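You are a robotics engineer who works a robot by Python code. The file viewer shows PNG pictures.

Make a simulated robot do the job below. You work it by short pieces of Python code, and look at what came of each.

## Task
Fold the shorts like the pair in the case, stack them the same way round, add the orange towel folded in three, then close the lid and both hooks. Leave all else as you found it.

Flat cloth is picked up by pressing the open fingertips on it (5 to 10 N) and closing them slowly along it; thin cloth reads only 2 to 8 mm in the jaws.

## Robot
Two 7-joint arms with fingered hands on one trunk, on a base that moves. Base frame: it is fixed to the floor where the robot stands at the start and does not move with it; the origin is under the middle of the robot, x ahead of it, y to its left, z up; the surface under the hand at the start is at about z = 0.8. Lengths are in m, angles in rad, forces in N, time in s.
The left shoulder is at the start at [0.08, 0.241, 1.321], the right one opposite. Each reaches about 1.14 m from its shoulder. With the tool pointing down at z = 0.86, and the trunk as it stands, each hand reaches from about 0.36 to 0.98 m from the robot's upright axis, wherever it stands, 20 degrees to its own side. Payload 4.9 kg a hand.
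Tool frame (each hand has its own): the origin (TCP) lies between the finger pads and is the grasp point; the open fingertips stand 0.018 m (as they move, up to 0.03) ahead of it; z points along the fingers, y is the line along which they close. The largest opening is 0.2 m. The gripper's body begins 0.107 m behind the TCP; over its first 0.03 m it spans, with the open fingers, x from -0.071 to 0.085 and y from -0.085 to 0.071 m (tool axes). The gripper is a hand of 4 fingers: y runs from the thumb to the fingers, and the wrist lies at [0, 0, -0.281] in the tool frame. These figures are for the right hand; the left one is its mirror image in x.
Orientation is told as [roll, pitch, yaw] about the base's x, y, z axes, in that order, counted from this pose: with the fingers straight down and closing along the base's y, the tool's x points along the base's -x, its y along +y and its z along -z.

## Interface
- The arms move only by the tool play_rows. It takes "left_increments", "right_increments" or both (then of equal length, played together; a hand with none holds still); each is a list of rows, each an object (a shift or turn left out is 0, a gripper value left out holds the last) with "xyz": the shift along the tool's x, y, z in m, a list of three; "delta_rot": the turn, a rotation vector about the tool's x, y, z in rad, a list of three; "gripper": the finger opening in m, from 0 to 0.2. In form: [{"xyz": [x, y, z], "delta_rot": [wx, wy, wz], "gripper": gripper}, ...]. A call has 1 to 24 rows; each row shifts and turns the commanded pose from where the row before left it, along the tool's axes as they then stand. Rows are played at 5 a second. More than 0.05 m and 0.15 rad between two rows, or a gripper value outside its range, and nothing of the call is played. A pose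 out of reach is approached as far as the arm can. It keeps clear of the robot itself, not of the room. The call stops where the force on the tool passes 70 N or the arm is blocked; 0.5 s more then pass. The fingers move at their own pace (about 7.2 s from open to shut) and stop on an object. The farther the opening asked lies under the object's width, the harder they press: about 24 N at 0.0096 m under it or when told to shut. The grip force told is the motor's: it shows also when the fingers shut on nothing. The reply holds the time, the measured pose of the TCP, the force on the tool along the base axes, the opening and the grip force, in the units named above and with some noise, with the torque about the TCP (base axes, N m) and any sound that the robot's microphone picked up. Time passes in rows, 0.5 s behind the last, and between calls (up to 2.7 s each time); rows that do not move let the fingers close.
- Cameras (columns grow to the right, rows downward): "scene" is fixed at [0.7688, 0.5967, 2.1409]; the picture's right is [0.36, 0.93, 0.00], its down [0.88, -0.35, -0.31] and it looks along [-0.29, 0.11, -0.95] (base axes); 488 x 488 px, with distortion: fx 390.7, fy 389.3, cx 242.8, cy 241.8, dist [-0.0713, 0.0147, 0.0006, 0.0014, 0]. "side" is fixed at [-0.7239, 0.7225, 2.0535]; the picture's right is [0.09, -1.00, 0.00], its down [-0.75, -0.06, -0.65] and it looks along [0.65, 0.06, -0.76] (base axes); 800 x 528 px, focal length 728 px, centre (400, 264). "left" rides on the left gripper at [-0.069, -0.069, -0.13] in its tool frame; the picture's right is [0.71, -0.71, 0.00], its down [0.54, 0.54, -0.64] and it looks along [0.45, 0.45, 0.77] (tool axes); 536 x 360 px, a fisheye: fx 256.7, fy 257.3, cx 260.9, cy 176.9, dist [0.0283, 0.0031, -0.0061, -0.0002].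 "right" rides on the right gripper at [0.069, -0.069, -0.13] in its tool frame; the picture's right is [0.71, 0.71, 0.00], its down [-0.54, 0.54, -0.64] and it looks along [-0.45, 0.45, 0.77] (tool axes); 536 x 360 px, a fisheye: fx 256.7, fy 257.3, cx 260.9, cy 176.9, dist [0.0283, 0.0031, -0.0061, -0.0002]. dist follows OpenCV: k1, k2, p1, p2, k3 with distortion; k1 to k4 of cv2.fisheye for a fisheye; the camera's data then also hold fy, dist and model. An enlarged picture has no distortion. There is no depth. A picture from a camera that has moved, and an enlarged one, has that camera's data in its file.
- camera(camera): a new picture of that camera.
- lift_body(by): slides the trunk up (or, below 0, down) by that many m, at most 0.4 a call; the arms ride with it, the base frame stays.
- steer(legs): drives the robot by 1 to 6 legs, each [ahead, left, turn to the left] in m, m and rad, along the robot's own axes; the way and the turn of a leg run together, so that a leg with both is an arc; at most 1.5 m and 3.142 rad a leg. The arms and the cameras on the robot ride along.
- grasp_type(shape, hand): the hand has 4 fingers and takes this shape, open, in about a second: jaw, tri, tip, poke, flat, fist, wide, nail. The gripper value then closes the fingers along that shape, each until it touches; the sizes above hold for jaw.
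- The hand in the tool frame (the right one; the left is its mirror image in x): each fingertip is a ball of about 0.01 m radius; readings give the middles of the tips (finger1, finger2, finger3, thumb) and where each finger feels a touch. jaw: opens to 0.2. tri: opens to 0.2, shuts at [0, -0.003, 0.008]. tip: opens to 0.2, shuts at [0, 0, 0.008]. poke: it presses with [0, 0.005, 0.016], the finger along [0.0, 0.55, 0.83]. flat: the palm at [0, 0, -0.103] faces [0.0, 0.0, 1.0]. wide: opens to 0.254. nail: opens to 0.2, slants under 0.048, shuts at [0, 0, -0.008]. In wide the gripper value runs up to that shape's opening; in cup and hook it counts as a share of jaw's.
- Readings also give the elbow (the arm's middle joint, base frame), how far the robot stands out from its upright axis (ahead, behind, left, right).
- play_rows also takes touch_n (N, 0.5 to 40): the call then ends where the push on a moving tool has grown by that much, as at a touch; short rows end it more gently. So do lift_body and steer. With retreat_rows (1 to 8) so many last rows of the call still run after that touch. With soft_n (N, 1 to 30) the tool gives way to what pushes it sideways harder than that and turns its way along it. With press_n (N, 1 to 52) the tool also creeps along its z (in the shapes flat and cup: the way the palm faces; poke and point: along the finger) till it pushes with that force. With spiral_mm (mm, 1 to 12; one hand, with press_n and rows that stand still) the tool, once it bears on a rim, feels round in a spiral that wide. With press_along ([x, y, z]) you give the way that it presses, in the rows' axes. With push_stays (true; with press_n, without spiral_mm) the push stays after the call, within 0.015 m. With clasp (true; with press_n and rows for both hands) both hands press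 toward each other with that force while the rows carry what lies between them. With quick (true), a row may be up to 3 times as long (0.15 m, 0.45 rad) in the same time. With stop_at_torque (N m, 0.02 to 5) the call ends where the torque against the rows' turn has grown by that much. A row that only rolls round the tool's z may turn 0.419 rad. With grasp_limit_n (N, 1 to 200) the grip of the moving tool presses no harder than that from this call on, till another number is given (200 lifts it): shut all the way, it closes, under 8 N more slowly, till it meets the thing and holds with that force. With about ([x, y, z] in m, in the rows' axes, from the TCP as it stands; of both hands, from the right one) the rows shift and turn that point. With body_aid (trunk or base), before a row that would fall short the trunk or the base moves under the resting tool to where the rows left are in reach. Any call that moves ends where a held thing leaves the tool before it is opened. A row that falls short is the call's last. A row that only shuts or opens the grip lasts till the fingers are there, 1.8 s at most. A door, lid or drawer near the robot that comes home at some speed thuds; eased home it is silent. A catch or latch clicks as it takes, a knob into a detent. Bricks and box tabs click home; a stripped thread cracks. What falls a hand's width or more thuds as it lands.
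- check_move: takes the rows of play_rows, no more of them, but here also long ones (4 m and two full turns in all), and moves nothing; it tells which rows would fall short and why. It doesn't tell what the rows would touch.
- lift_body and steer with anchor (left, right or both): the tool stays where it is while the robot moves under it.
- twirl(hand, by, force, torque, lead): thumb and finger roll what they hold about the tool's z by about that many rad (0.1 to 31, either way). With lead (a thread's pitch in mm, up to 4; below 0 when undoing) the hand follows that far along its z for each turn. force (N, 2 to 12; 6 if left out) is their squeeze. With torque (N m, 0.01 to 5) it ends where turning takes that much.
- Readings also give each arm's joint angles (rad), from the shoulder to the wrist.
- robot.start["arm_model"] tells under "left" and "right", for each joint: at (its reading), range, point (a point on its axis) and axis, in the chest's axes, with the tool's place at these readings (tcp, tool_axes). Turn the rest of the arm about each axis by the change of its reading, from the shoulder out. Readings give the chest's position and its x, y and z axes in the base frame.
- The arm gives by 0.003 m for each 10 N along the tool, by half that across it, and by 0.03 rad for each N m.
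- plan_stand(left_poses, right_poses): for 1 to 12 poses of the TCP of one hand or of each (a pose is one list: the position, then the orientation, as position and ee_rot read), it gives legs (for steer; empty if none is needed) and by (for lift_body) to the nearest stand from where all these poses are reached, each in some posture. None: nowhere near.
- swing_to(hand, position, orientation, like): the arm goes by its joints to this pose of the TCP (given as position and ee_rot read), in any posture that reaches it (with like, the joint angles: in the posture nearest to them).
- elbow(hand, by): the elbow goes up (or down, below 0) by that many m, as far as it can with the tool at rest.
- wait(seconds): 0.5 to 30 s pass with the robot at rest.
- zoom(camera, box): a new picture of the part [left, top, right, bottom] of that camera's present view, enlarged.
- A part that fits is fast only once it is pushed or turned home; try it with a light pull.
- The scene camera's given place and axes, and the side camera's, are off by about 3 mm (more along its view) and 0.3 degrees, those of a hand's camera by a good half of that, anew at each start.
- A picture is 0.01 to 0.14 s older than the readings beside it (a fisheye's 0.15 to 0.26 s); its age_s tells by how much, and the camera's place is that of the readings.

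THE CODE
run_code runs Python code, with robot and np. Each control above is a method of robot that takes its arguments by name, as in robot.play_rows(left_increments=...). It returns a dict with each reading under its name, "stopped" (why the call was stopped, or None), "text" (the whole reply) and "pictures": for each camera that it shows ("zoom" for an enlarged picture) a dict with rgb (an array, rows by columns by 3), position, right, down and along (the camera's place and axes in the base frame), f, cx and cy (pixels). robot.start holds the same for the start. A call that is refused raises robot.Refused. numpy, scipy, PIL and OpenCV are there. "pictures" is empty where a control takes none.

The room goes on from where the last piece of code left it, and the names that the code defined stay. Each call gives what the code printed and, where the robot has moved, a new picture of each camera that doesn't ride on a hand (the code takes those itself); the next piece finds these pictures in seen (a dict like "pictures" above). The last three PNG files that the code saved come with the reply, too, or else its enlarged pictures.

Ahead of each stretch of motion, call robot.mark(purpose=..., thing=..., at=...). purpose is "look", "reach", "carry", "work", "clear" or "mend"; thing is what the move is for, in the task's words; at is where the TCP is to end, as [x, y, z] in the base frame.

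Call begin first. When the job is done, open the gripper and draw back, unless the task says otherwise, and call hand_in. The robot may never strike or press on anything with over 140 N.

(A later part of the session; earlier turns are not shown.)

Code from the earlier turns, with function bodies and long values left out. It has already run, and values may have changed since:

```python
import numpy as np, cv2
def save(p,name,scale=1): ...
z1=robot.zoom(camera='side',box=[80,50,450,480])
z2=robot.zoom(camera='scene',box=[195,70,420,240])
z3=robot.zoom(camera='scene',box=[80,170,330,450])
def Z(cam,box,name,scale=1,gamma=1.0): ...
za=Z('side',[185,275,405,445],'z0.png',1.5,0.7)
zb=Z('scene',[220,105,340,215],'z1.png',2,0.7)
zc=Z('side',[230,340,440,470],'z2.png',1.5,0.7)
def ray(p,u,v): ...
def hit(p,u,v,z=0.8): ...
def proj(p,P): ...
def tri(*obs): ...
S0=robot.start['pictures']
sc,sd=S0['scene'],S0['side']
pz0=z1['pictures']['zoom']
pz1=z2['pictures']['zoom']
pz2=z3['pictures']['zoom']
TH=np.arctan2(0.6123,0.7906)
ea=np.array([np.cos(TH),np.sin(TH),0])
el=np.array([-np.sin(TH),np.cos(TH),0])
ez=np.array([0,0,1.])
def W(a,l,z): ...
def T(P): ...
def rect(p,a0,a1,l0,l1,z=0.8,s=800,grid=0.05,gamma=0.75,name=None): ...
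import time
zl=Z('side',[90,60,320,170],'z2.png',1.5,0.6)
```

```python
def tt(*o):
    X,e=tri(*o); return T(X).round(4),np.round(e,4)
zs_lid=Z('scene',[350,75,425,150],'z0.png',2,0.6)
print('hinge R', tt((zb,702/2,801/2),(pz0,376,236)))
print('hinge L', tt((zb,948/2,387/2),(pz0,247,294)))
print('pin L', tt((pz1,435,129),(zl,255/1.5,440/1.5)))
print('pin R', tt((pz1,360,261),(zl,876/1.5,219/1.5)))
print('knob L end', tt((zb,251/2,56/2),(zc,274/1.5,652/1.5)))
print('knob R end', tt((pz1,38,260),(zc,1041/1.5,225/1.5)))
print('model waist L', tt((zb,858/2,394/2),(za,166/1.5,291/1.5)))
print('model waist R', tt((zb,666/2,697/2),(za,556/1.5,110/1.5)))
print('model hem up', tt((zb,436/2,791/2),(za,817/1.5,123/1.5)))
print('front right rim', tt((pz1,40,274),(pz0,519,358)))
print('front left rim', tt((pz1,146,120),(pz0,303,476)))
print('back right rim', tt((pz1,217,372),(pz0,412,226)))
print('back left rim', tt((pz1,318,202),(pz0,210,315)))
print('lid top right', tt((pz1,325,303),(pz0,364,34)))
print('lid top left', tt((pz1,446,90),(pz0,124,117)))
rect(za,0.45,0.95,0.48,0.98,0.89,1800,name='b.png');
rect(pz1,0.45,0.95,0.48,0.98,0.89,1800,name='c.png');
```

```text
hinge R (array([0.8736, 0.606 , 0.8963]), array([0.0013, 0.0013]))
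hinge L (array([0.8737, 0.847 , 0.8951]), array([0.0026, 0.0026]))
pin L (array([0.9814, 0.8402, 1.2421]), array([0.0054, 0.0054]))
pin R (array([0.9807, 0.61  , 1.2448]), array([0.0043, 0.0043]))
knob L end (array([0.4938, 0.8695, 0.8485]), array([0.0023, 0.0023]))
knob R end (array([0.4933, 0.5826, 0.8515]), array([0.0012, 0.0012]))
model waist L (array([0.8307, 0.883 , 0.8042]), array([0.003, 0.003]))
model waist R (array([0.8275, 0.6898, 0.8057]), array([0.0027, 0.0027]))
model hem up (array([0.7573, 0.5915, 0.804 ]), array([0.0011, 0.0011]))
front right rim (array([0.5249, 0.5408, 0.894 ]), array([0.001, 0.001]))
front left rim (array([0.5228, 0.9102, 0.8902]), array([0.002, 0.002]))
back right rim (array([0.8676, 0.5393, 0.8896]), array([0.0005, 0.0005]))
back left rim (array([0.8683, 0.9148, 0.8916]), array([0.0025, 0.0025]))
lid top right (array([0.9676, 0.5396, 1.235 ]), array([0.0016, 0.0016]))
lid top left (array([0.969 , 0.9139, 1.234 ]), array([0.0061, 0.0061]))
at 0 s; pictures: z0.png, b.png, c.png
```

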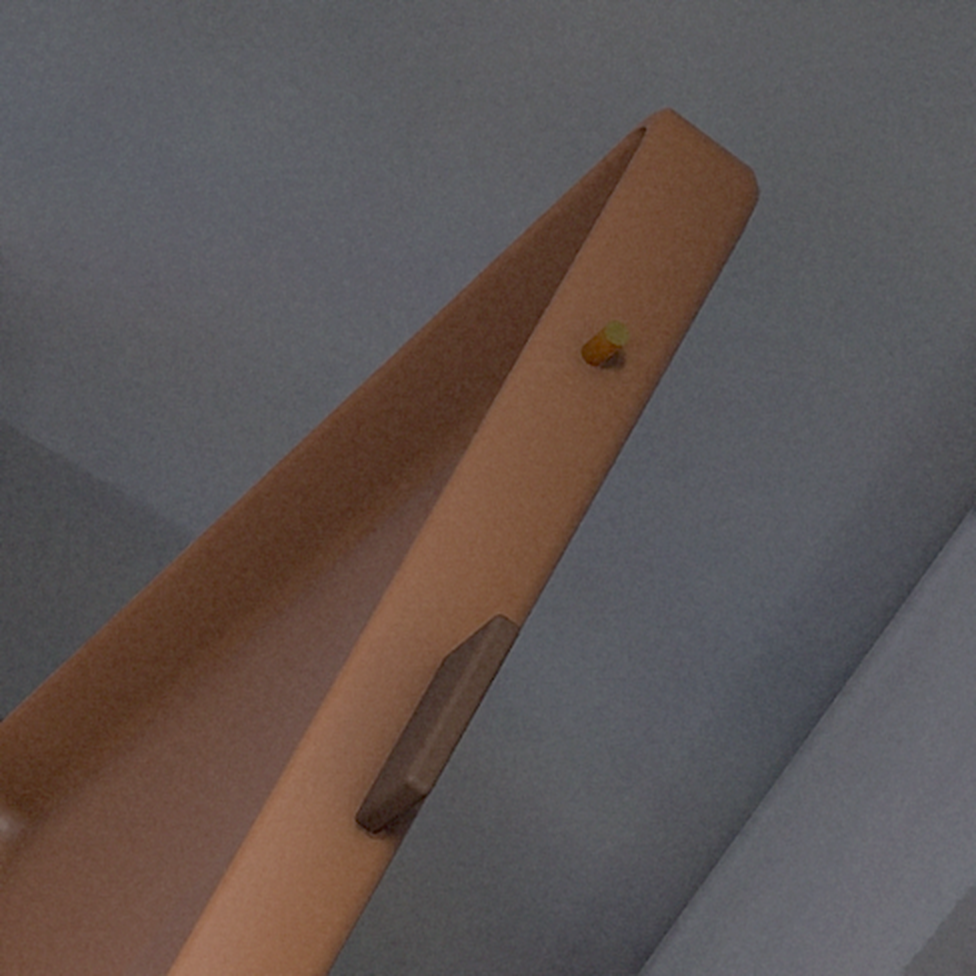

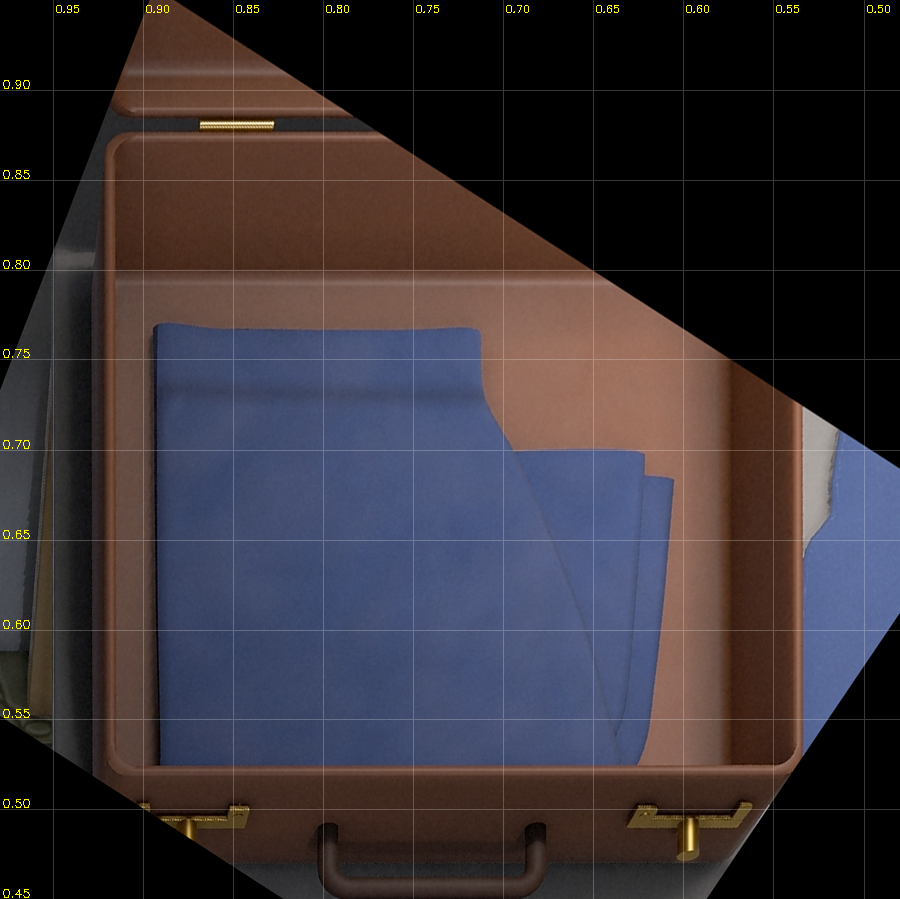

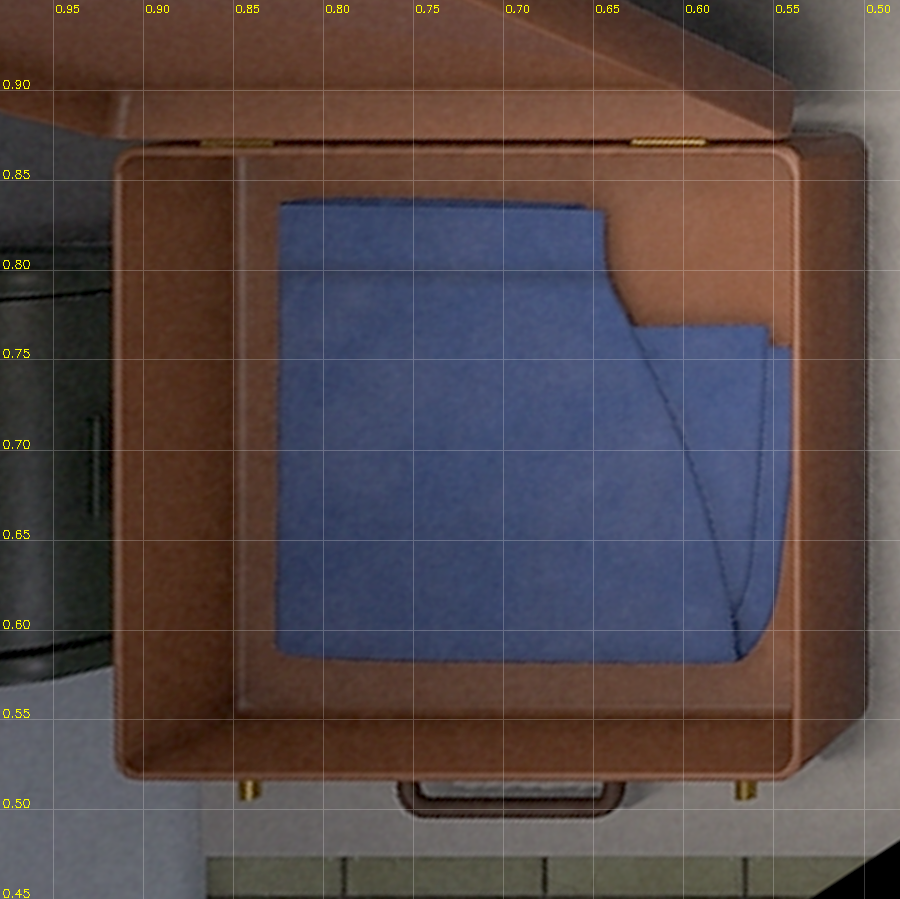

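```python
from scipy.spatial.transform import Rotation as Rot, Slerp
from scipy.optimize import least_squares
R0=np.diag([-1.,1,-1])
def Rrpy(e): return Rot.from_euler('xyz',e).as_matrix()@R0
def rpy(R): return Rot.from_matrix(R@R0).as_euler('xyz')
def rv(v): return Rot.from_rotvec(v).as_matrix()
AM=robot.start['arm_model']
def fk(h,q):
    m=AM[h]; R=np.eye(3); t=np.zeros(3); pts=[];ax=[]
    for i in range(7):
        a=np.array(m['axis'][i]);a=a/np.linalg.norm(a);p=np.array(m['point'][i])
        pts.append(R@p+t); ax.append(R@a)
        th=q[i]-m['at'][i]; K=np.array([[0,-a[2],a[1]],[a[2],0,-a[0]],[-a[1],a[0],0]])
        Ri=np.eye(3)+np.sin(th)*K+(1-np.cos(th))*K@K
        t=t+R@(p-Ri@p); R=R@Ri
    return R@np.array(m['tcp'])+t, R@np.array(m['tool_axes']).T, np.array(pts), np.array(ax)
def ik(h,P,R,q0,it=60):
    lo,hi=np.array(AM[h]['range']).T; q=np.clip(np.array(q0,float),lo,hi); mid=(lo+hi)/2
    for k in range(it):
        p,Rc,pts,ax=fk(h,q)
        e=np.r_[P-p,0.3*Rot.from_matrix(R@Rc.T).as_rotvec()]
        if np.linalg.norm(e)<2e-4 and k>3: break
        J=np.vstack([np.cross(ax,p-pts).T,0.3*ax.T])
        free=np.ones(7,bool)
        for _ in range(3):
            Jf=J*free; Jp=Jf.T@np.linalg.inv(Jf@Jf.T+1e-4*np.eye(6))
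            dq=Jp@e+(np.eye(7)-Jp@Jf)@(-0.05*((q-mid)/((hi-lo)/2))**5*free)
            bad=((q+dq>hi)&(dq>0)&(q>hi-1e-3))|((q+dq<lo)&(dq<0)&(q<lo+1e-3))
            if not bad.any(): break
            free&=~bad
        dq*=min(1,0.3/max(np.abs(dq).max(),1e-9)); q=np.clip(q+dq,lo,hi)
    return q,np.linalg.norm(e)
# tool orientation from table-frame yaw and lean (direction where the wrist goes, in a,l; degrees)
def RT(yaw=0,lean=(0,0)):
    R=rv(ez*(TH+np.radians(yaw)))@R0
    v=np.radians(lean[0])*ea+np.radians(lean[1])*el
    return rv(np.cross(ez,v))@R
def segd(a,b,c,d):
    t=np.linspace(0,1,12)[:,None]; A=a+t*(b-a);B=c+t*(d-c)
    return np.linalg.norm(A[:,None]-B[None],axis=2).min()
def caps(h,q):
    p,R,pts,_=fk(h,q); z=R[:,2]
    return [(pts[1],pts[3],0.065),(pts[3],pts[5],0.055),(pts[5],p-0.16*z,0.05),(p-0.14*z,p-0.13*z,0.09),(p-0.09*z,p,0.04)]
def clear(ql,qr): return min(segd(a,b,c,d)-r-s for a,b,r in caps('left',ql) for c,d,s in caps('right',qr))
def inchest(stand,P,R):
    a,l,hd,zc=stand; Rc=rv(ez*(TH+np.radians(hd))); return Rc.T@(P-W(a,l,zc)),Rc.T@R
for h in('left','right'):
    print(h,fk(h,AM[h]['at'])[0], np.linalg.norm(np.array(AM[h]['point'][3])-AM[h]['point'][1]),np.linalg.norm(np.array(AM[h]['point'][5])-AM[h]['point'][3]))
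    q=np.array([0,0,0,0.035,0,0,0]);print(fk(h,q)[2].round(3),fk(h,q)[1].round(2))
print(robot.start['text'][-600:])
r=robot.plan_stand(left_poses=[list(W(.99,.37,.815))+list(rpy(RT(-40))),list(W(.99,.015,.83))+list(rpy(RT(-40)))],right_poses=[list(W(.55,.49,.815))+list(rpy(RT(0))),list(W(.55,-.1,.83))+list(rpy(RT(0)))])
print(r['text'])
```

```text
left [ 0.373   0.4436 -0.2784] 0.4490799706065725 0.4148626519705046
[[ 0.075  0.238  0.111]
 [ 0.075  0.238  0.001]
 [ 0.076  0.238 -0.133]
 [ 0.118  0.239 -0.446]
 [ 0.082  0.239 -0.58 ]
 [ 0.093  0.24  -0.86 ]
 [ 0.095  0.24  -0.93 ]] [[ 0.    1.    0.04]
 [ 1.   -0.    0.  ]
 [ 0.    0.04 -1.  ]]
right [ 0.5688  0.1127 -0.3492] 0.44909417720562794 0.4147958172402417
[[ 0.075 -0.244  0.11 ]
 [ 0.075 -0.244 -0.   ]
 [ 0.076 -0.244 -0.134]
 [ 0.118 -0.243 -0.447]
 [ 0.082 -0.243 -0.581]
 [ 0.093 -0.242 -0.861]
 [ 0.095 -0.242 -0.931]] [[ 0.    1.    0.04]
 [ 1.   -0.    0.  ]
 [ 0.    0.04 -1.  ]]
, 0.0, 0.0]
right_ft_torque: [0.0, 0.0, 0.0]
right_grip_width: 0.1999
right_gripper_force: 0.0
right_shape: jaw
right_fingertips: [[0.1085, -0.0003, 0.0085], [-0.0002, 0.1091, 0.0081], [-0.1095, -0.0002, 0.0079], [-0.0004, -0.1097, 0.0082]]
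right_joint angles: [0.216, 1.299, -1.482, 1.765, 1.316, -1.707, -0.052]
right_elbow: [0.51, -0.293, 1.204]
trunk travel left (down, up): [-0.338, 0.502]
robot x, y, heading: [-0.0016, 0.0014, 0.004]
stands out: [0.7, 0.3, 0.75, 0.36]
chest position: [0.0046, 0.003, 1.3204]
chest axes: [[1.0, -0.0001, -0.0035], [0.0001, 1.0, -0.0022], [0.0035, 0.0022, 1.0]]
legs: [[0.075, 0.3, 0.0]]
by: 0.0
at 0 s; pictures: scene, side
```

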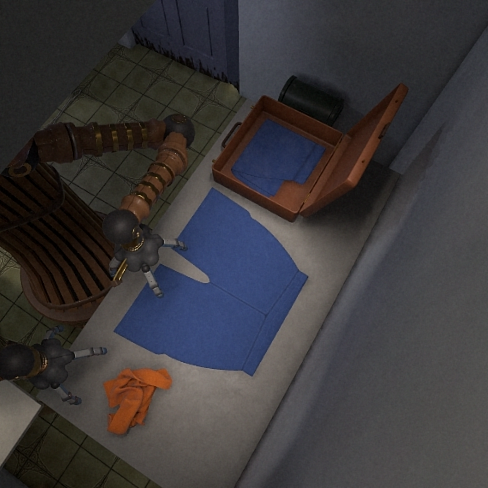

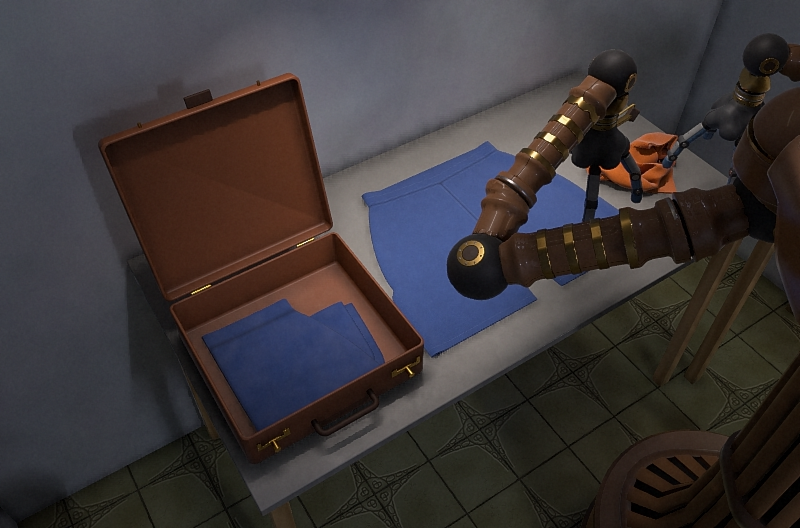

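```python
def overlay(p,name,curves,scale=2,gamma=0.55):
    im=(255*(p['rgb']/255.)**gamma).astype(np.uint8); im=cv2.resize(im,None,fx=scale,fy=scale,interpolation=cv2.INTER_CUBIC)
    for P,c in curves:
        uv=((proj(p,np.array(P))+.5)*scale).round().astype(np.int32)
        if len(uv)==1: cv2.circle(im,tuple(int(x) for x in uv[0]),4,c,1)
        else: cv2.polylines(im,[uv],False,c,1)
    save(im,name)
t=np.linspace(0,2*np.pi,60)
circ=lambda r,z:np.c_[r*np.cos(t),r*np.sin(t),0*t+z]
cv=[(circ(0.3,0.0),(255,0,0)),(circ(0.3,0.25),(255,255,0)),(circ(0.2,0.8),(0,255,0))]
overlay(sc,'a.png',cv);overlay(sd,'b.png',cv,1.5)
```

```text
at 0 s; pictures: a.png, b.png
```

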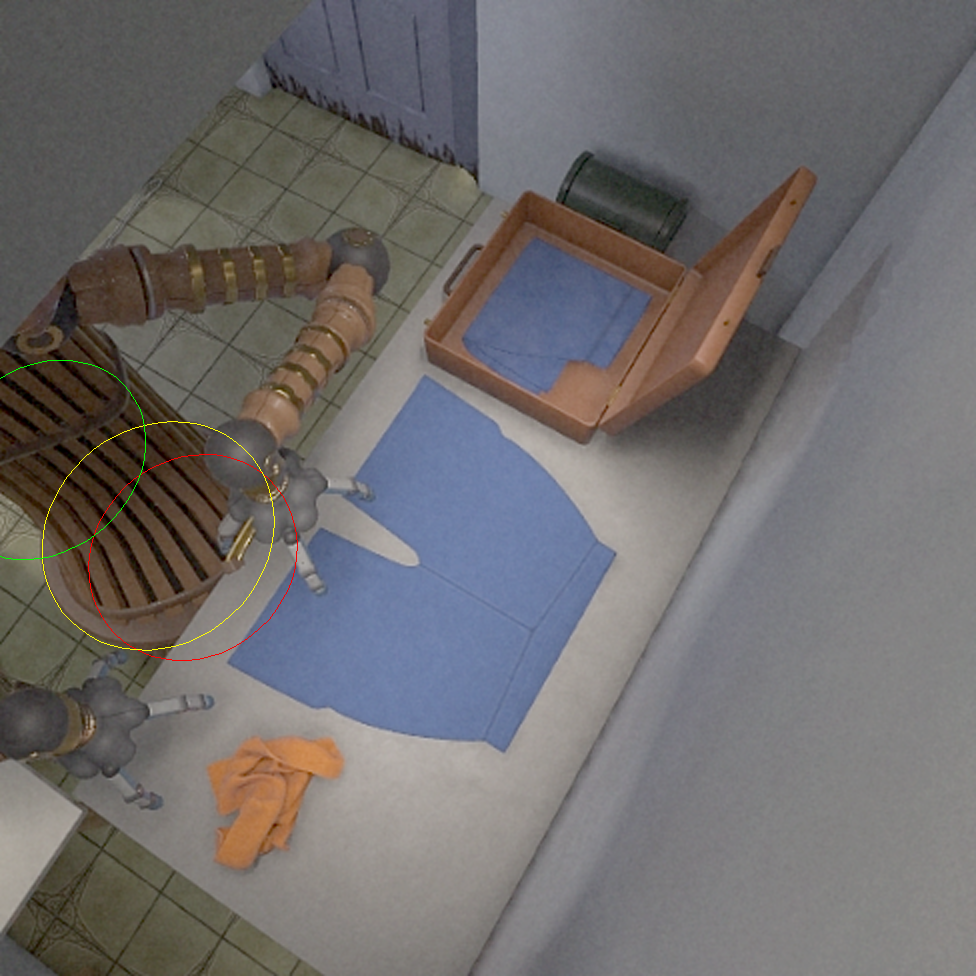

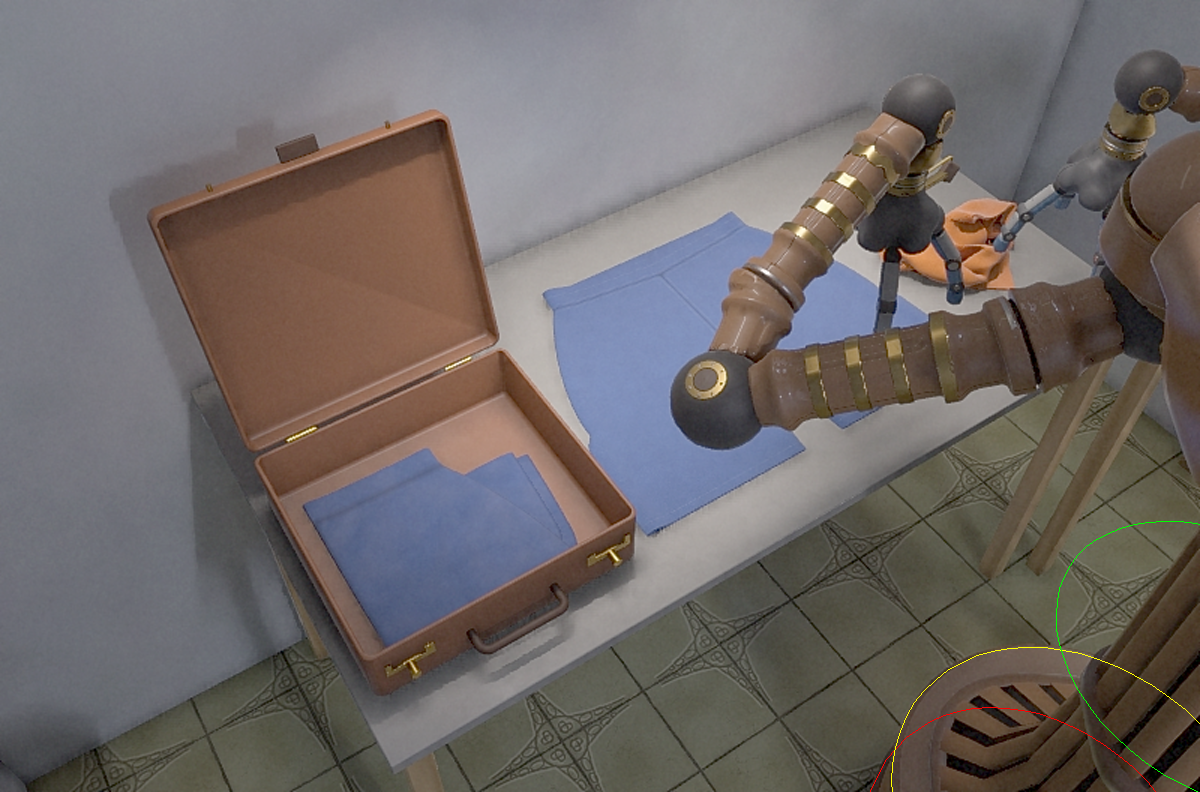

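```python
def foldpath(n=7,tilt=30,hh=0.2,hw=0.13):
    out=[]
    for s in np.linspace(0,1,n):
        c=np.cos(np.pi*s);sn=np.sin(np.pi*s)
        out.append((W(0.55,0.193+0.295*c,0.815+hh*sn),W(0.99,0.193+0.178*c,0.815+hw*sn),tilt*s))
    return out
qL0=np.array([-0.3,0.9,1.2,1.5,-1.2,-1.5,0]);qR0=np.array([-0.3,0.9,-1.2,1.5,1.2,-1.5,0])
def evalstand(st,hemhand,tilt=30,verbose=False):
    q={'left':qL0.copy(),'right':qR0.copy()};worst=9;err=0
    for Ph,Pw,tl in foldpath(tilt=tilt):
        for h in q:
            P=Ph if h==hemhand else Pw
            lean=(0,-tl) if h==hemhand else (-tl*0.4,-tl)
            Pc,Rc=inchest(st,P,RT(st[2],lean))
            q[h],e=ik(h,Pc,Rc,q[h],40); err=max(err,e)
        c=clear(q['left'],q['right']);worst=min(worst,c)
        if verbose: print(q['left'].round(2),q['right'].round(2),round(c,3),round(err,4))
        if err>0.004 and not verbose: return None
    return worst
t0=time.time();res=[]
for hem,hds,ls in(('right',(-60,-45,-30),(0.2,0.3,0.4,0.5)),('left',(30,45,60),(-0.1,0,0.1,0.2))):
  for hd in hds:
    for l in ls:
      for a in(0.12,0.18):
        for tilt in (0,30):
          w=evalstand((a,l,hd,1.32),hem,tilt)
          if w is not None: res.append((round(w,3),hem,a,l,hd,tilt))
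print(time.time()-t0)
for x in sorted(res,reverse=True)[:30]: print(x)
```

```text
2.68584942817688
(np.float64(-0.095), 'right', 0.18, 0.3, -30, 0)
(np.float64(-0.096), 'right', 0.12, 0.2, -60, 0)
(np.float64(-0.097), 'right', 0.12, 0.4, -60, 0)
(np.float64(-0.097), 'right', 0.12, 0.3, -30, 0)
(np.float64(-0.1), 'right', 0.12, 0.3, -45, 30)
(np.float64(-0.101), 'right', 0.12, 0.3, -60, 0)
(np.float64(-0.101), 'right', 0.12, 0.2, -30, 0)
(np.float64(-0.102), 'right', 0.18, 0.2, -60, 0)
(np.float64(-0.102), 'right', 0.12, 0.3, -45, 0)
(np.float64(-0.103), 'right', 0.18, 0.4, -30, 0)
(np.float64(-0.103), 'right', 0.18, 0.3, -60, 0)
(np.float64(-0.104), 'right', 0.12, 0.2, -45, 0)
(np.float64(-0.105), 'right', 0.18, 0.4, -60, 0)
(np.float64(-0.105), 'right', 0.12, 0.5, -60, 0)
(np.float64(-0.106), 'right', 0.12, 0.4, -45, 0)
(np.float64(-0.108), 'right', 0.18, 0.3, -45, 0)
(np.float64(-0.109), 'right', 0.18, 0.2, -30, 0)
(np.float64(-0.11), 'right', 0.18, 0.4, -45, 0)
(np.float64(-0.111), 'right', 0.18, 0.2, -45, 0)
(np.float64(-0.111), 'right', 0.12, 0.2, -30, 30)
(np.float64(-0.111), 'right', 0.12, 0.2, -60, 30)
(np.float64(-0.114), 'right', 0.18, 0.5, -60, 0)
(np.float64(-0.114), 'right', 0.12, 0.4, -60, 30)
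(np.float64(-0.117), 'right', 0.18, 0.3, -45, 30)
(np.float64(-0.117), 'right', 0.18, 0.2, -60, 30)
(np.float64(-0.119), 'right', 0.18, 0.3, -30, 30)
(np.float64(-0.119), 'right', 0.12, 0.2, -45, 30)
(np.float64(-0.128), 'right', 0.18, 0.4, -60, 30)
(np.float64(-0.129), 'right', 0.18, 0.2, -45, 30)
(np.float64(-0.133), 'right', 0.18, 0.3, -60, 30)
at 0 s; pictures: none, as the robot has not moved
```

```python
def evalposes(st,poses,verbose=False,q=None):
    q=q or {'left':qL0.copy(),'right':qR0.copy()};worst=9;err=0
    for pl,pr in poses:
        for h,(P,R) in(('left',pl),('right',pr)):
            Pc,Rc=inchest(st,P,R); q[h],e=ik(h,Pc,Rc,q[h],60); err=max(err,e)
        c=clear(q['left'],q['right']);worst=min(worst,c)
        if verbose: print(q['left'].round(2),q['right'].round(2),round(c,3),round(err,4))
    return worst,err
for hd in(0,15,30,45):
  for l in(0.3,0.2,0.1,0.0):
    st=(0.15,l,hd,1.32)
    w,e=evalposes(st,[((W(.56,.48,.81),RT(45)),(W(.98,.36,.81),RT(45)))])
    print('start',hd,l,round(w,3),round(e,3))
  for l in(0,-0.1,-0.2):
    st=(0.15,l,hd,1.32)
    w,e=evalposes(st,[((W(.56,-.09,.83),RT(45,(0,-30))),(W(.98,.02,.83),RT(45,(0,-30))))])
    w2,e2=evalposes(st,[((W(.56,-.09,.83),RT(45,(0,0))),(W(.98,.02,.83),RT(45,(0,-30))))])
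    print('end',hd,l,round(w,3),round(e,3),round(w2,3),round(e2,3))
```

```text
start 0 0.3 0.068 0.0
start 0 0.2 0.054 0.022
start 0 0.1 0.027 0.067
start 0 0.0 0.035 0.115
end 0 0 -0.023 0.0 0.058 0.0
end 0 -0.1 0.011 0.0 0.065 0.0
end 0 -0.2 0.024 0.0 0.055 0.0
start 15 0.3 0.09 0.0
start 15 0.2 0.095 0.0
start 15 0.1 0.077 0.009
start 15 0.0 0.05 0.063
end 15 0 -0.028 0.0 -0.017 0.0
end 15 -0.1 -0.004 0.0 0.064 0.0
end 15 -0.2 0.033 0.0 0.08 0.0
start 30 0.3 0.101 0.0
start 30 0.2 0.111 0.0
start 30 0.1 0.12 0.0
start 30 0.0 0.091 0.002
end 30 0 -0.062 0.0 -0.079 0.0
end 30 -0.1 -0.055 0.0 -0.042 0.0
end 30 -0.2 -0.031 0.0 0.088 0.0
start 45 0.3 0.106 0.0
start 45 0.2 0.109 0.0
start 45 0.1 0.124 0.0
start 45 0.0 0.14 0.0
end 45 0 -0.059 0.0 -0.091 0.0
end 45 -0.1 -0.071 0.0 -0.085 0.0
end 45 -0.2 -0.064 0.0 -0.039 0.0
at 0 s; pictures: none, as the robot has not moved
```

```python
ST={'r':robot.start}
def upd(r):
    ST['r']=r; return r
def pose(h):
    r=ST['r']; return np.array(r[h+'_position'],float),Rrpy(r[h+'_ee_rot'])
def standnow():
    r=ST['r'];c=T(r['chest position']);x,y,hd=r['robot x, y, heading'];b=T([x,y,0]);return (b[0],b[1],np.degrees(hd-TH),c[2])
def show(r=None,tips=False):
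    r=r or ST['r']
    print('t',r['clock'],'stopped',r['stopped'],'stand',np.round(standnow(),3))
    for h in('left','right'):
        P,R=np.array(r[h+'_position']),Rrpy(r[h+'_ee_rot'])
        print(' ',h,'T',T(P).round(4),'zT',T(R[:,2]).round(2),'yT',T(R[:,1]).round(2),'F',T(r[h+'_force']).round(1),'w',r[h+'_grip_width'],'gf',r[h+'_gripper_force'],'q',np.round(r[h+'_joint angles'],2),'elb',T(r[h+'_elbow']).round(2))
        if tips: print('    tips',r[h+'_fingertips'])
    known=('clock','left_position','left_ee_rot','left_force','left_ft','left_grip','left_shape','left_fingertips','left_joint','left_elbow','right_position','right_ee_rot','right_force','right_ft','right_grip','right_shape','right_fingertips','right_joint','right_elbow','trunk travel','robot x','stands out','chest')
    for ln in r['text'].split('\n'):
        if ln.strip() and not ln.startswith(known): print('  |',ln)
def leg_to(a,l,hd):
    x,y,h0=ST['r']['robot x, y, heading']; th=TH+np.radians(hd)-h0
    d=(rv(ez*-h0)@(W(a,l,0)-np.array([x,y,0])))[:2]
    if abs(th)>1e-4:
        V=np.array([[np.sin(th),-(1-np.cos(th))],[1-np.cos(th),np.sin(th)]])/th; d=np.linalg.solve(V,d)
    return [float(d[0]),float(d[1]),float(th)]
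from scipy.interpolate import PchipInterpolator, CubicSpline
def traj(h,wps,n,ease=True,start=None):
    """wps: list of (s,P,R,grip), s in (0,1]; returns n poses"""
    P0,Rr0=start or pose(h)
    s=[0]+[w[0] for w in wps]; Ps=[P0]+[w[1] for w in wps]; Rs=[Rr0]+[w[2] for w in wps]
    u=np.arange(1,n+1)/n
    if ease: u=0.35*u+0.65*(0.5-0.5*np.cos(np.pi*u))
    u=np.clip(u,0,1)
    Pi=PchipInterpolator(s,np.array([T(p) for p in Ps]))(u); Ri=Slerp(s,Rot.from_matrix(Rs))(u).as_matrix()
    out=[]
    for k in range(n):
        g=None
        for w in wps:
            if u[k]<=w[0]+1e-9: g=w[3];break
        out.append((W(*Pi[k]),Ri[k],g))
    return out
def rows_of(h,poses,start=None):
    P,R=start or pose(h); rows=[]
    for Pn,Rn,g in poses:
        row={'xyz':[float(x) for x in R.T@(Pn-P)],'delta_rot':[float(x) for x in Rot.from_matrix(R.T@Rn).as_rotvec()]}
        if g is not None: row['gripper']=float(g)
        rows.append(row);P,R=Pn,Rn
    return rows
def mkargs(L,Rr):
    a={}
    if L is not None: a['left_increments']=rows_of('left',L)
    if Rr is not None: a['right_increments']=rows_of('right',Rr)
    return a
def play(L=None,R=None,**kw):
    a=mkargs(L,R); n=len(next(iter(a.values())))
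    for v in a.values():
        m=max(np.linalg.norm(x['xyz']) for x in v); mr=max(np.linalg.norm(x['delta_rot']) for x in v)
        assert kw.get('quick') or (m<=0.05 and mr<=0.15),(m,mr)
    nc=int(np.ceil(n/24)); per=int(np.ceil(n/nc))
    for i in range(0,n,per):
        r=upd(robot.play_rows(**{k:v[i:i+per] for k,v in a.items()},**kw))
        if r['stopped']: break
    return r
def check(L=None,R=None):
    r=robot.check_move(**mkargs(L,R)); print(r['text']); return r
def cam(c): return robot.camera(camera=c)['pictures'][c]
for st in((0.18,0.16,8,1.32),(0.17,0.18,5,1.32)):
    print(st,evalposes(st,[((W(.563,.478,.818),RT(45)),(W(.98,.355,.818),RT(45)))],True))
robot.mark(purpose='reach',thing='shorts',at=list(map(float,W(.563,.478,.83))))
lg=leg_to(0.17,0.17,8);print(lg)
r=upd(robot.steer(legs=[lg]));show()
```

```text
[-1.26  1.01  1.98  2.34 -0.91 -1.7   1.06] [-0.1   1.21 -1.33  0.65  1.17 -1.43 -1.48] 0.079 0.0001
(0.18, 0.16, 8, 1.32) (np.float64(0.07913300349084157), np.float64(9.799127938478354e-05))
[-1.26  1.03  1.99  2.35 -0.91 -1.69  1.09] [-0.19  1.23 -1.32  0.51  1.19 -1.4  -1.58] 0.068 0.0001
(0.17, 0.18, 5, 1.32) (np.float64(0.06824088313396628), np.float64(0.00013449555567338132))
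[0.12526078141837466, 0.21131120998480396, 0.7946083796218195]
t 2.6 stopped None stand [0.169 0.172 8.194 1.32 ]
  left T [0.4845 0.6641 1.038 ] zT [ 0. -0. -1.] yT [-0.14  0.99 -0.  ] F [-2.  -1.1 -0.1] w 0.1999 gf 0.1 q [-1.43 -1.16  1.77  2.48  1.45 -2.01  2.27] elb [0.14 0.83 1.15]
  right T [0.7249 0.3638 0.967 ] zT [-0. -0. -1.] yT [-0.14  0.99 -0.  ] F [-1.9  0.7  0. ] w 0.1999 gf 0.1 q [ 0.22  1.3  -1.48  1.77  1.32 -1.71 -0.05] elb [ 0.72 -0.05  1.2 ]
at 3 s; pictures: scene, side
```

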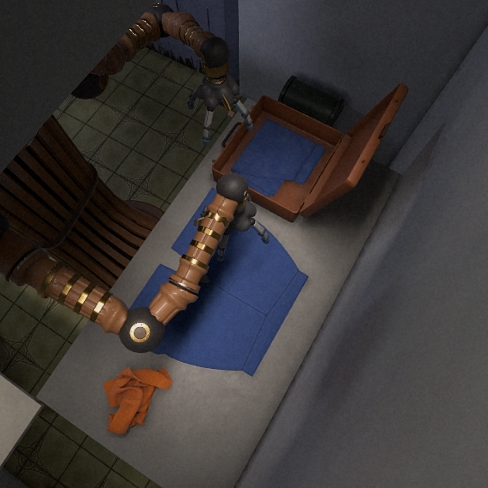

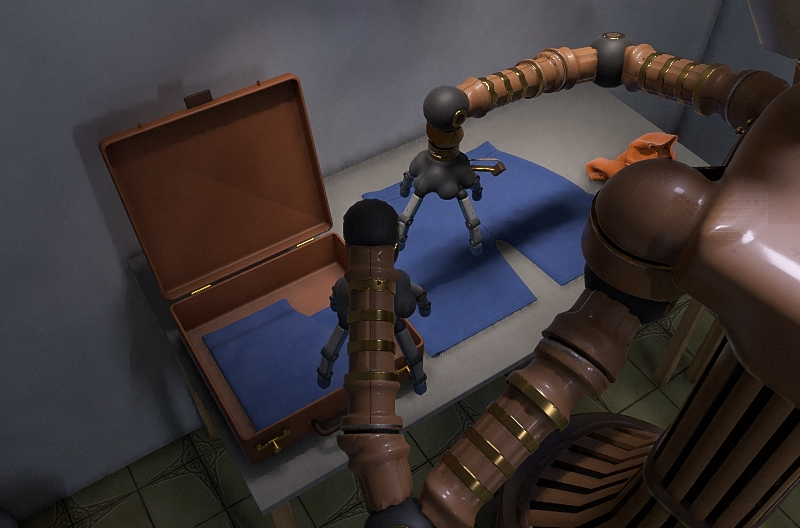

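```python
L=traj('left',[(0.6,W(.55,.51,.99),RT(35),0.055),(1,W(.563,.476,.915),RT(45),0.055)],24)
R=traj('right',[(0.6,W(.92,.357,.935),RT(-25),0.055),(1,W(.981,.355,.87),RT(-45),0.055)],24)
check(L,R)
play(L,R);show(tips=True)
cl=cam('left');cr=cam('right');save(cl,'l.png',2);save(cr,'r.png',2)
zz=Z('side',[330,130,530,400],'z.png',1.5,0.6)
```

```text
left hand would fall short: row 12, 13, 14, 15, 16, 18, 21 (row 12: joint 6, 7 at its end (1 is at the shoulder); short by 0.007 m and 0.035 rad; another posture of the arm reaches the last pose; with body_aid the robot looks for a place from which the rows are in reach)
left fingertips at the last pose, as now bent (base frame): [[0.167, 0.83, 0.907], [0.044, 0.735, 0.907], [0.139, 0.612, 0.907], [0.262, 0.707, 0.907]]
right fingertips at the last pose, as now bent (base frame): [[0.449, 0.895, 0.862], [0.571, 0.989, 0.863], [0.666, 0.867, 0.863], [0.544, 0.772, 0.863]]
t 6.0 stopped None stand [0.169 0.172 8.08  1.32 ]
  left T [0.5416 0.5327 1.0032] zT [ 0. -0. -1.] yT [-0.48  0.88 -0.  ] F [-1.  -1.1  0.1] w 0.0548 gf 0.0 q [-1.78 -1.09  1.67  2.53  1.35 -2.01  3.02] elb [0.28 0.81 1.12]
    tips [[-0.0363, 0.0002, 0.0083], [-0.0003, 0.0368, 0.0082], [0.0368, 0.0005, 0.0076], [-0.0001, -0.0358, 0.0079]]
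  right T [0.8969 0.3575 0.9435] zT [ 0.  0. -1.] yT [0.33 0.94 0.  ] F [-0.5  0.9  1. ] w 0.0554 gf 0.1 q [ 0.15  1.31 -1.41  1.28  1.27 -1.63  0.  ] elb [ 0.72 -0.02  1.21]
    tips [[0.0366, 0.0, 0.0079], [-0.0005, 0.0367, 0.0088], [-0.0368, -0.0002, 0.0081], [0.0002, -0.0387, 0.0075]]
  | left hand out of reach, approached as far as the arm can: row 12 (row 12: joint 6, 7 at its end (1 is at the shoulder); short by 0.007 m and 0.035 rad)
  | left joints allow a turn about the tool's z of: [5.934, 0.0]
  | right joints allow a turn about the tool's z of: [3.316, -2.967]
at 6 s; pictures: scene, side, l.png, r.png, z.png
```

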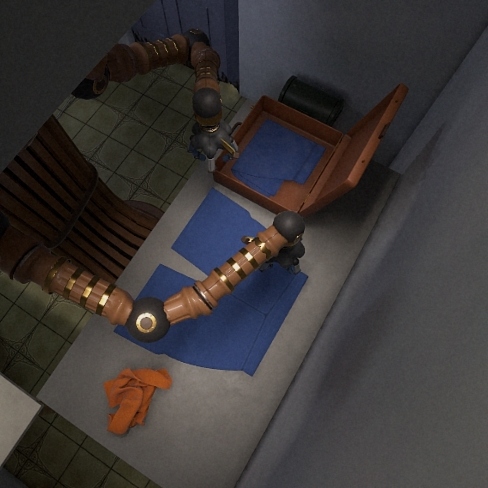

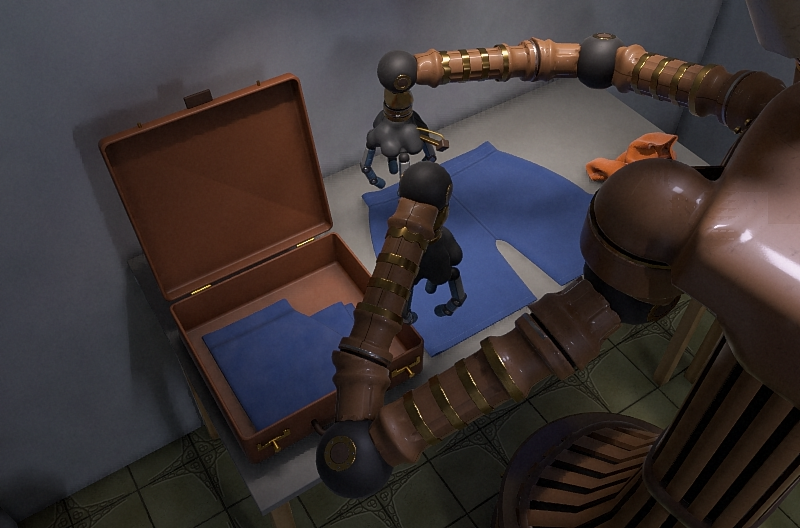

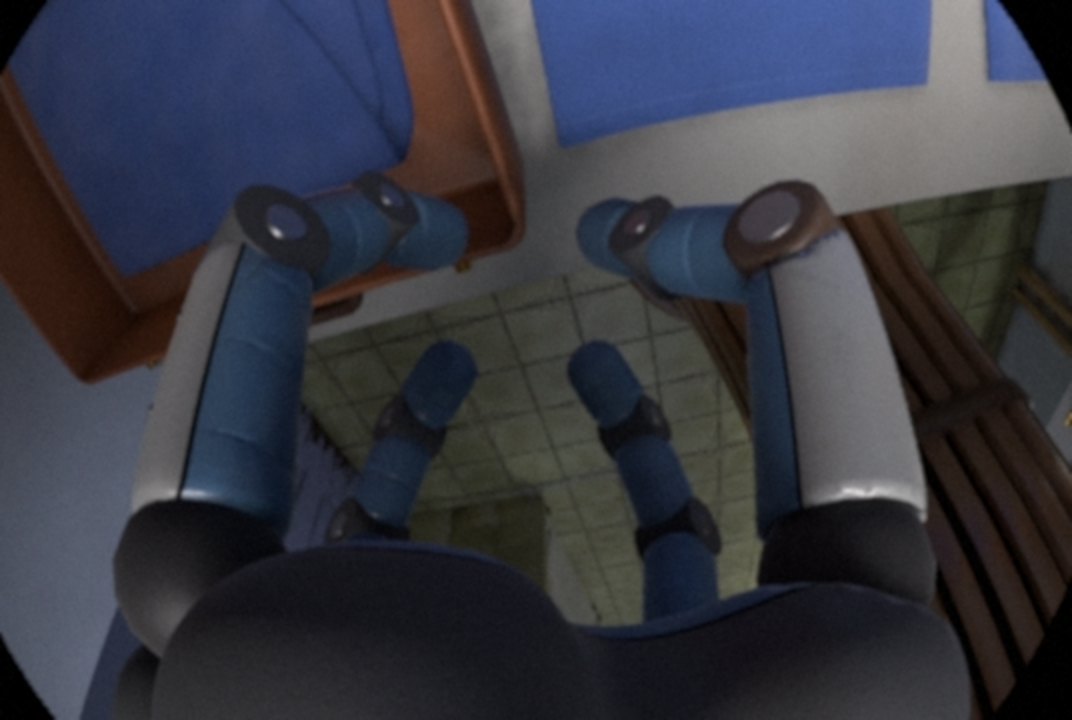

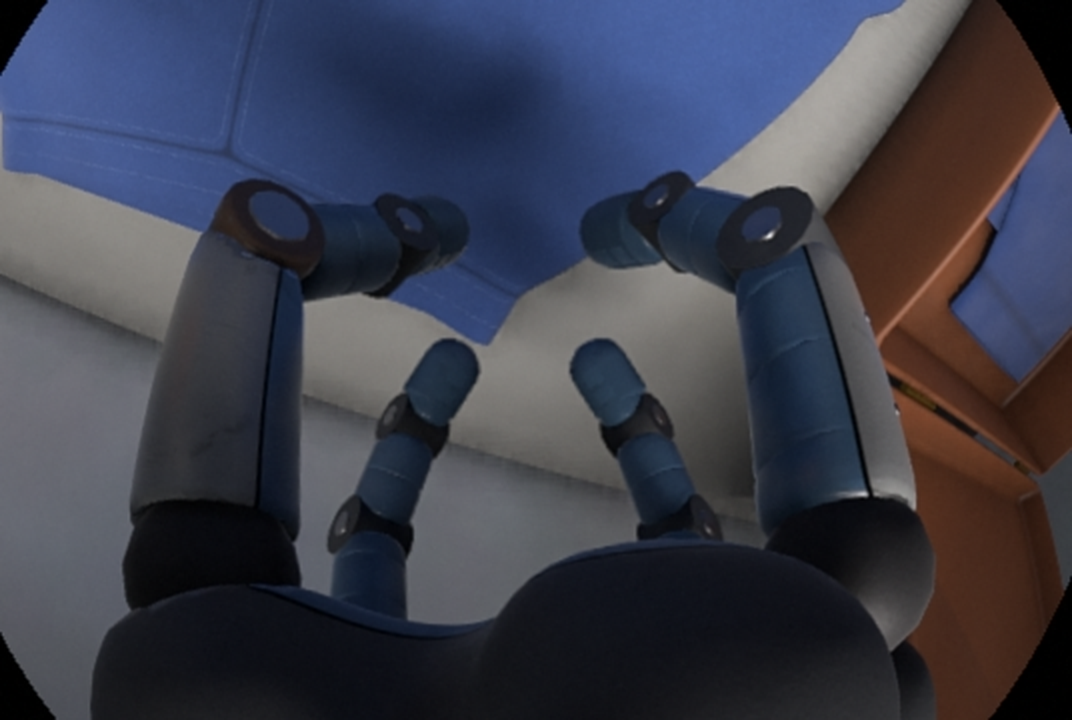

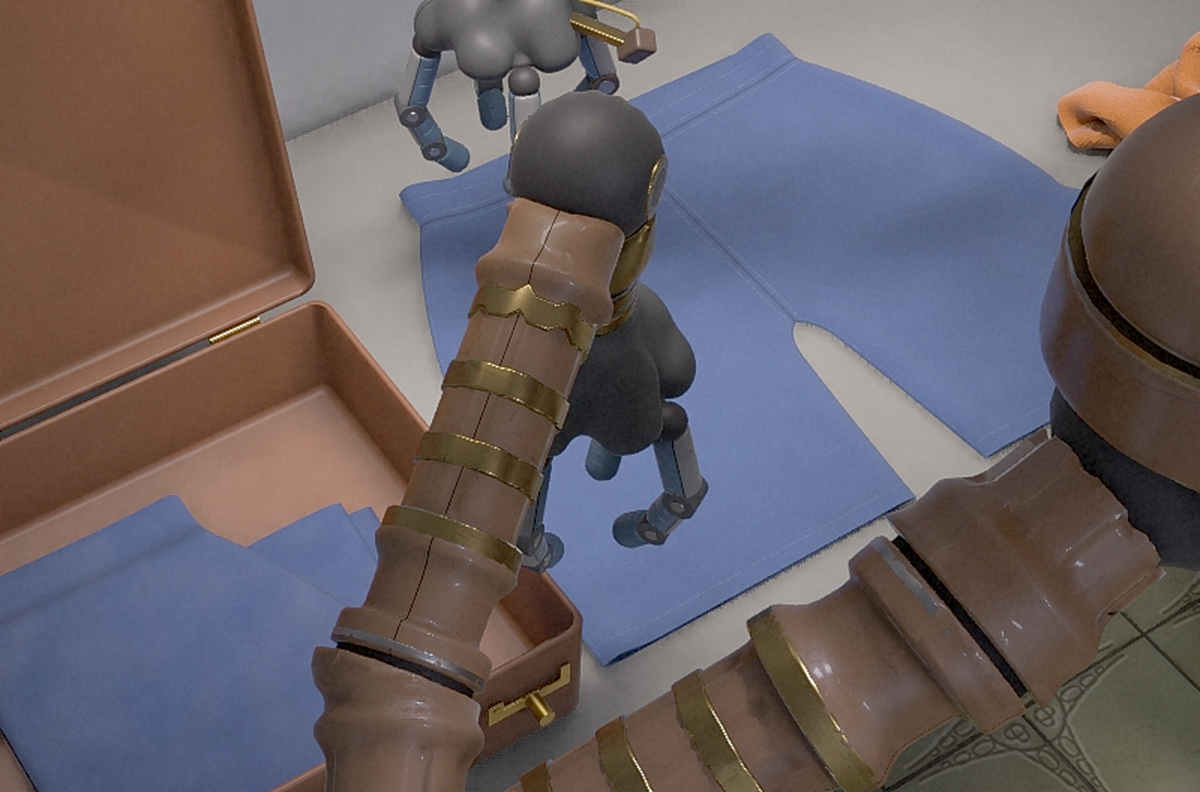

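```python
def in_tool(h,p,u,v,axis,val):
    P,R=pose(h);o,d=ray(p,u,v);o=R.T@(o-P);d=R.T@d
    return o+d*(val-o[axis])/d[axis]
for n,(u,v) in dict(knuckle=(281,228),distal=(387,198),base=(200,540)).items():
    print(n,in_tool('left',cl,u/2,v/2,1,-0.012))
qL0=np.array([0.5,1.2,-1.4,1.7,1.3,-1.6,0]);qR0=np.array([0.2,1.3,-1.4,1.5,1.3,-1.6,0])
st=standnow()
for yl in(45,-45,135):
    print(yl,evalposes(st,[((W(.563,.476,.95),RT(yl)),(W(.98,.355,.87),RT(-45))),((W(.563,.476,.818),RT(yl)),(W(.98,.355,.818),RT(-45)))],True))
for tilt in(0,30):
  print('single stand',tilt)
  evalposes(st,[((Ph,RT(45,(0,-tl))),(Pw,RT(-45,(0,-tl)))) for Ph,Pw,tl in foldpath(tilt=tilt)],True)
for hd in(0,10,20):
  for l in(0.1,0,-0.1,-0.2):
    s2=(0.17,l,hd,1.32)
    w,e=evalposes(s2,[((W(.56,-.08,.83),RT(45,(0,-35))),(W(.98,.03,.83),RT(-45,(0,-35))))])
    w2,e2=evalposes(s2,[((W(.56,-.08,.83),RT(45,(0,0))),(W(.98,.03,.83),RT(-45,(0,-35))))])
    print('end',hd,l,round(w,3),round(e,3),round(w2,3),round(e2,3))
```

```text
knuckle [-0.0722 -0.012  -0.0501]
distal [-0.0574 -0.012  -0.0138]
base [-0.0603 -0.012  -0.1064]
[ 1.18  1.43 -1.78  2.45  1.32 -1.55 -2.78] [-0.04  1.28 -1.39  0.73  1.25 -1.48  0.12] 0.249 0.0001
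[ 1.17  1.32 -2.07  2.32  1.04 -1.4  -2.81] [-0.09  1.24 -1.4   0.61  1.24 -1.4   0.06] 0.254 0.0001
45 (np.float64(0.2488057890186473), np.float64(7.062686742051709e-05))
[ 1.24  0.99 -1.6   2.45  1.17 -1.99  1.78] [-0.04  1.28 -1.39  0.73  1.25 -1.48  0.12] 0.249 0.0001
[ 1.37  0.94 -1.94  2.32  0.88 -1.76  1.65] [-0.09  1.24 -1.4   0.61  1.24 -1.4   0.06] 0.254 0.0001
-45 (np.float64(0.24885007732158354), np.float64(7.062686742051709e-05))
[ 1.2   1.33 -1.74  2.45  1.29 -1.65 -1.24] [-0.04  1.28 -1.39  0.73  1.25 -1.48  0.12] 0.249 0.0001
[ 1.23  1.21 -2.03  2.32  1.   -1.51 -1.31] [-0.09  1.24 -1.4   0.61  1.24 -1.4   0.06] 0.254 0.0001
135 (np.float64(0.24881387990705756), np.float64(7.062686742051709e-05))
single stand 0
[ 1.16  1.41 -2.14  2.34  1.05 -1.29 -2.77] [-0.24  1.26 -1.36  0.34  1.27 -1.36 -0.07] 0.248 0.0002
[ 1.09  1.51 -1.93  2.47  1.25 -1.4  -2.65] [-0.04  1.3  -1.38  0.71  1.25 -1.49  0.09] 0.258 0.0002
[ 0.79  1.52 -1.71  2.5   1.43 -1.52 -2.36] [ 0.16  1.32 -1.39  0.98  1.26 -1.58  0.15] 0.232 0.0002
[ 0.37  1.53 -1.62  2.35  1.51 -1.56 -2.09] [ 0.36  1.31 -1.4   1.18  1.27 -1.63  0.14] 0.148 0.0002
[ 0.01  1.5  -1.65  2.08  1.47 -1.54 -2.  ] [ 0.53  1.29 -1.44  1.28  1.26 -1.62  0.08] 0.06 0.0002
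[-0.23  1.42 -1.72  1.79  1.39 -1.46 -2.02] [ 0.64  1.24 -1.49  1.29  1.23 -1.56  0.  ] -0.009 0.0002
[-0.34  1.3  -1.8   1.59  1.29 -1.35 -2.08] [ 0.66  1.18 -1.54  1.23  1.19 -1.47 -0.06] 0.01 0.0002
single stand 30
[ 1.16  1.41 -2.14  2.34  1.05 -1.29 -2.77] [-0.24  1.26 -1.36  0.34  1.27 -1.36 -0.07] 0.248 0.0002
[ 1.02  1.51 -1.94  2.47  1.22 -1.48 -2.57] [ 0.03  1.27 -1.36  0.8   1.26 -1.45  0.1 ] 0.268 0.0002
[ 0.64  1.54 -1.73  2.46  1.45 -1.66 -2.24] [ 0.26  1.26 -1.33  1.09  1.29 -1.49  0.13] 0.24 0.0002
[ 0.19  1.57 -1.66  2.23  1.61 -1.74 -2.02] [ 0.49  1.22 -1.32  1.27  1.33 -1.5   0.07] 0.125 0.0002
[-0.21  1.56 -1.72  1.85  1.64 -1.76 -2.  ] [ 0.67  1.16 -1.32  1.33  1.37 -1.48 -0.06] 0.006 0.0002
[-0.52  1.48 -1.8   1.43  1.62 -1.75 -2.11] [ 0.79  1.08 -1.32  1.29  1.4  -1.42 -0.24] -0.082 0.0002
[-0.73  1.35 -1.87  1.04  1.58 -1.72 -2.26] [ 0.82  1.   -1.32  1.18  1.43 -1.35 -0.41] -0.065 0.0002
end 0 0.1 -0.052 0.0 0.069 0.0
end 0 0 -0.012 0.0 0.12 0.0
end 0 -0.1 0.025 0.0 0.161 0.0
end 0 -0.2 0.048 0.0 0.173 0.0
end 10 0.1 -0.05 0.0 0.068 0.0
end 10 0 -0.007 0.0 0.124 0.0
end 10 -0.1 0.039 0.0 0.178 0.0
end 10 -0.2 0.076 0.0 0.198 0.0
end 20 0.1 -0.059 0.0 0.056 0.0
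end 20 0 -0.013 0.015 0.114 0.0
end 20 -0.1 0.035 0.029 0.173 0.0
end 20 -0.2 0.086 0.0 0.212 0.0
at 6 s; pictures: none, as the robot has not moved
```

```python
def world_pts(h,q,st=None):
    a,l,hd,zc=st or standnow(); Rc=rv(ez*(TH+np.radians(hd))); p,R,pts,_=fk(h,q)
    return T(Rc@p+W(a,l,zc)),T(Rc@R[:,2]),T(Rc@pts[3]+W(a,l,zc)),T(Rc@pts[5]+W(a,l,zc))
q0=np.array(ST['r']['left_joint angles'])
Pc,Rc=inchest(standnow(),W(.56,.466,1.0),RT(-45))
q1,e=ik('left',Pc,Rc,[1.2,1.3,-1.7,2.45,1.3,-1.7,1.7]);print(q1,e)
for s in np.linspace(0,1,9):
    print(s,*[x.round(3) for x in world_pts('left',q0+s*(q1-q0))])
```

```text
[ 1.1637  1.3439 -1.6002  2.4888  1.4124 -1.7317  1.9601] 1.7425779762319804e-05
0.0 [0.532 0.53  1.008] [ 0.009  0.002 -1.   ] [0.278 0.813 1.119] [0.529 0.53  1.288]
0.125 [0.422 0.43  0.908] [-0.237 -0.369 -0.899] [0.157 0.724 0.997] [0.488 0.534 1.16 ]
0.25 [0.399 0.274 0.92 ] [-0.26  -0.702 -0.663] [0.122 0.581 0.913] [0.472 0.471 1.106]
0.375 [0.45  0.157 1.014] [-0.186 -0.881 -0.436] [0.184 0.456 0.875] [0.502 0.404 1.137]
0.5 [0.511 0.112 1.128] [-0.107 -0.932 -0.345] [0.308 0.404 0.883] [0.541 0.374 1.225]
0.625 [0.552 0.117 1.196] [-0.015 -0.898 -0.44 ] [0.432 0.448 0.932] [0.556 0.369 1.32 ]
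0.75 [0.584 0.162 1.183] [ 0.105 -0.738 -0.667] [0.498 0.567 1.011] [0.555 0.369 1.37 ]
0.875 [0.606 0.274 1.101] [ 0.162 -0.405 -0.9  ] [0.474 0.712 1.11 ] [0.561 0.388 1.353]
1.0 [0.56  0.466 1.   ] [-0. -0. -1.] [0.365 0.827 1.221] [0.56  0.466 1.281]
at 6 s; pictures: none, as the robot has not moved
```

```python
robot.mark(purpose='reach',thing='shorts',at=list(map(float,W(.56,.466,1.0))))
try:
    r=upd(robot.swing_to(hand='left',position=list(map(float,W(.56,.466,1.0))),orientation=list(map(float,rpy(RT(-45)))),like=list(map(float,q1))));show()
except robot.Refused as e: print('refused',e)
```

```text
refused it found no way there; nothing moved
at 6 s; pictures: scene, side
```

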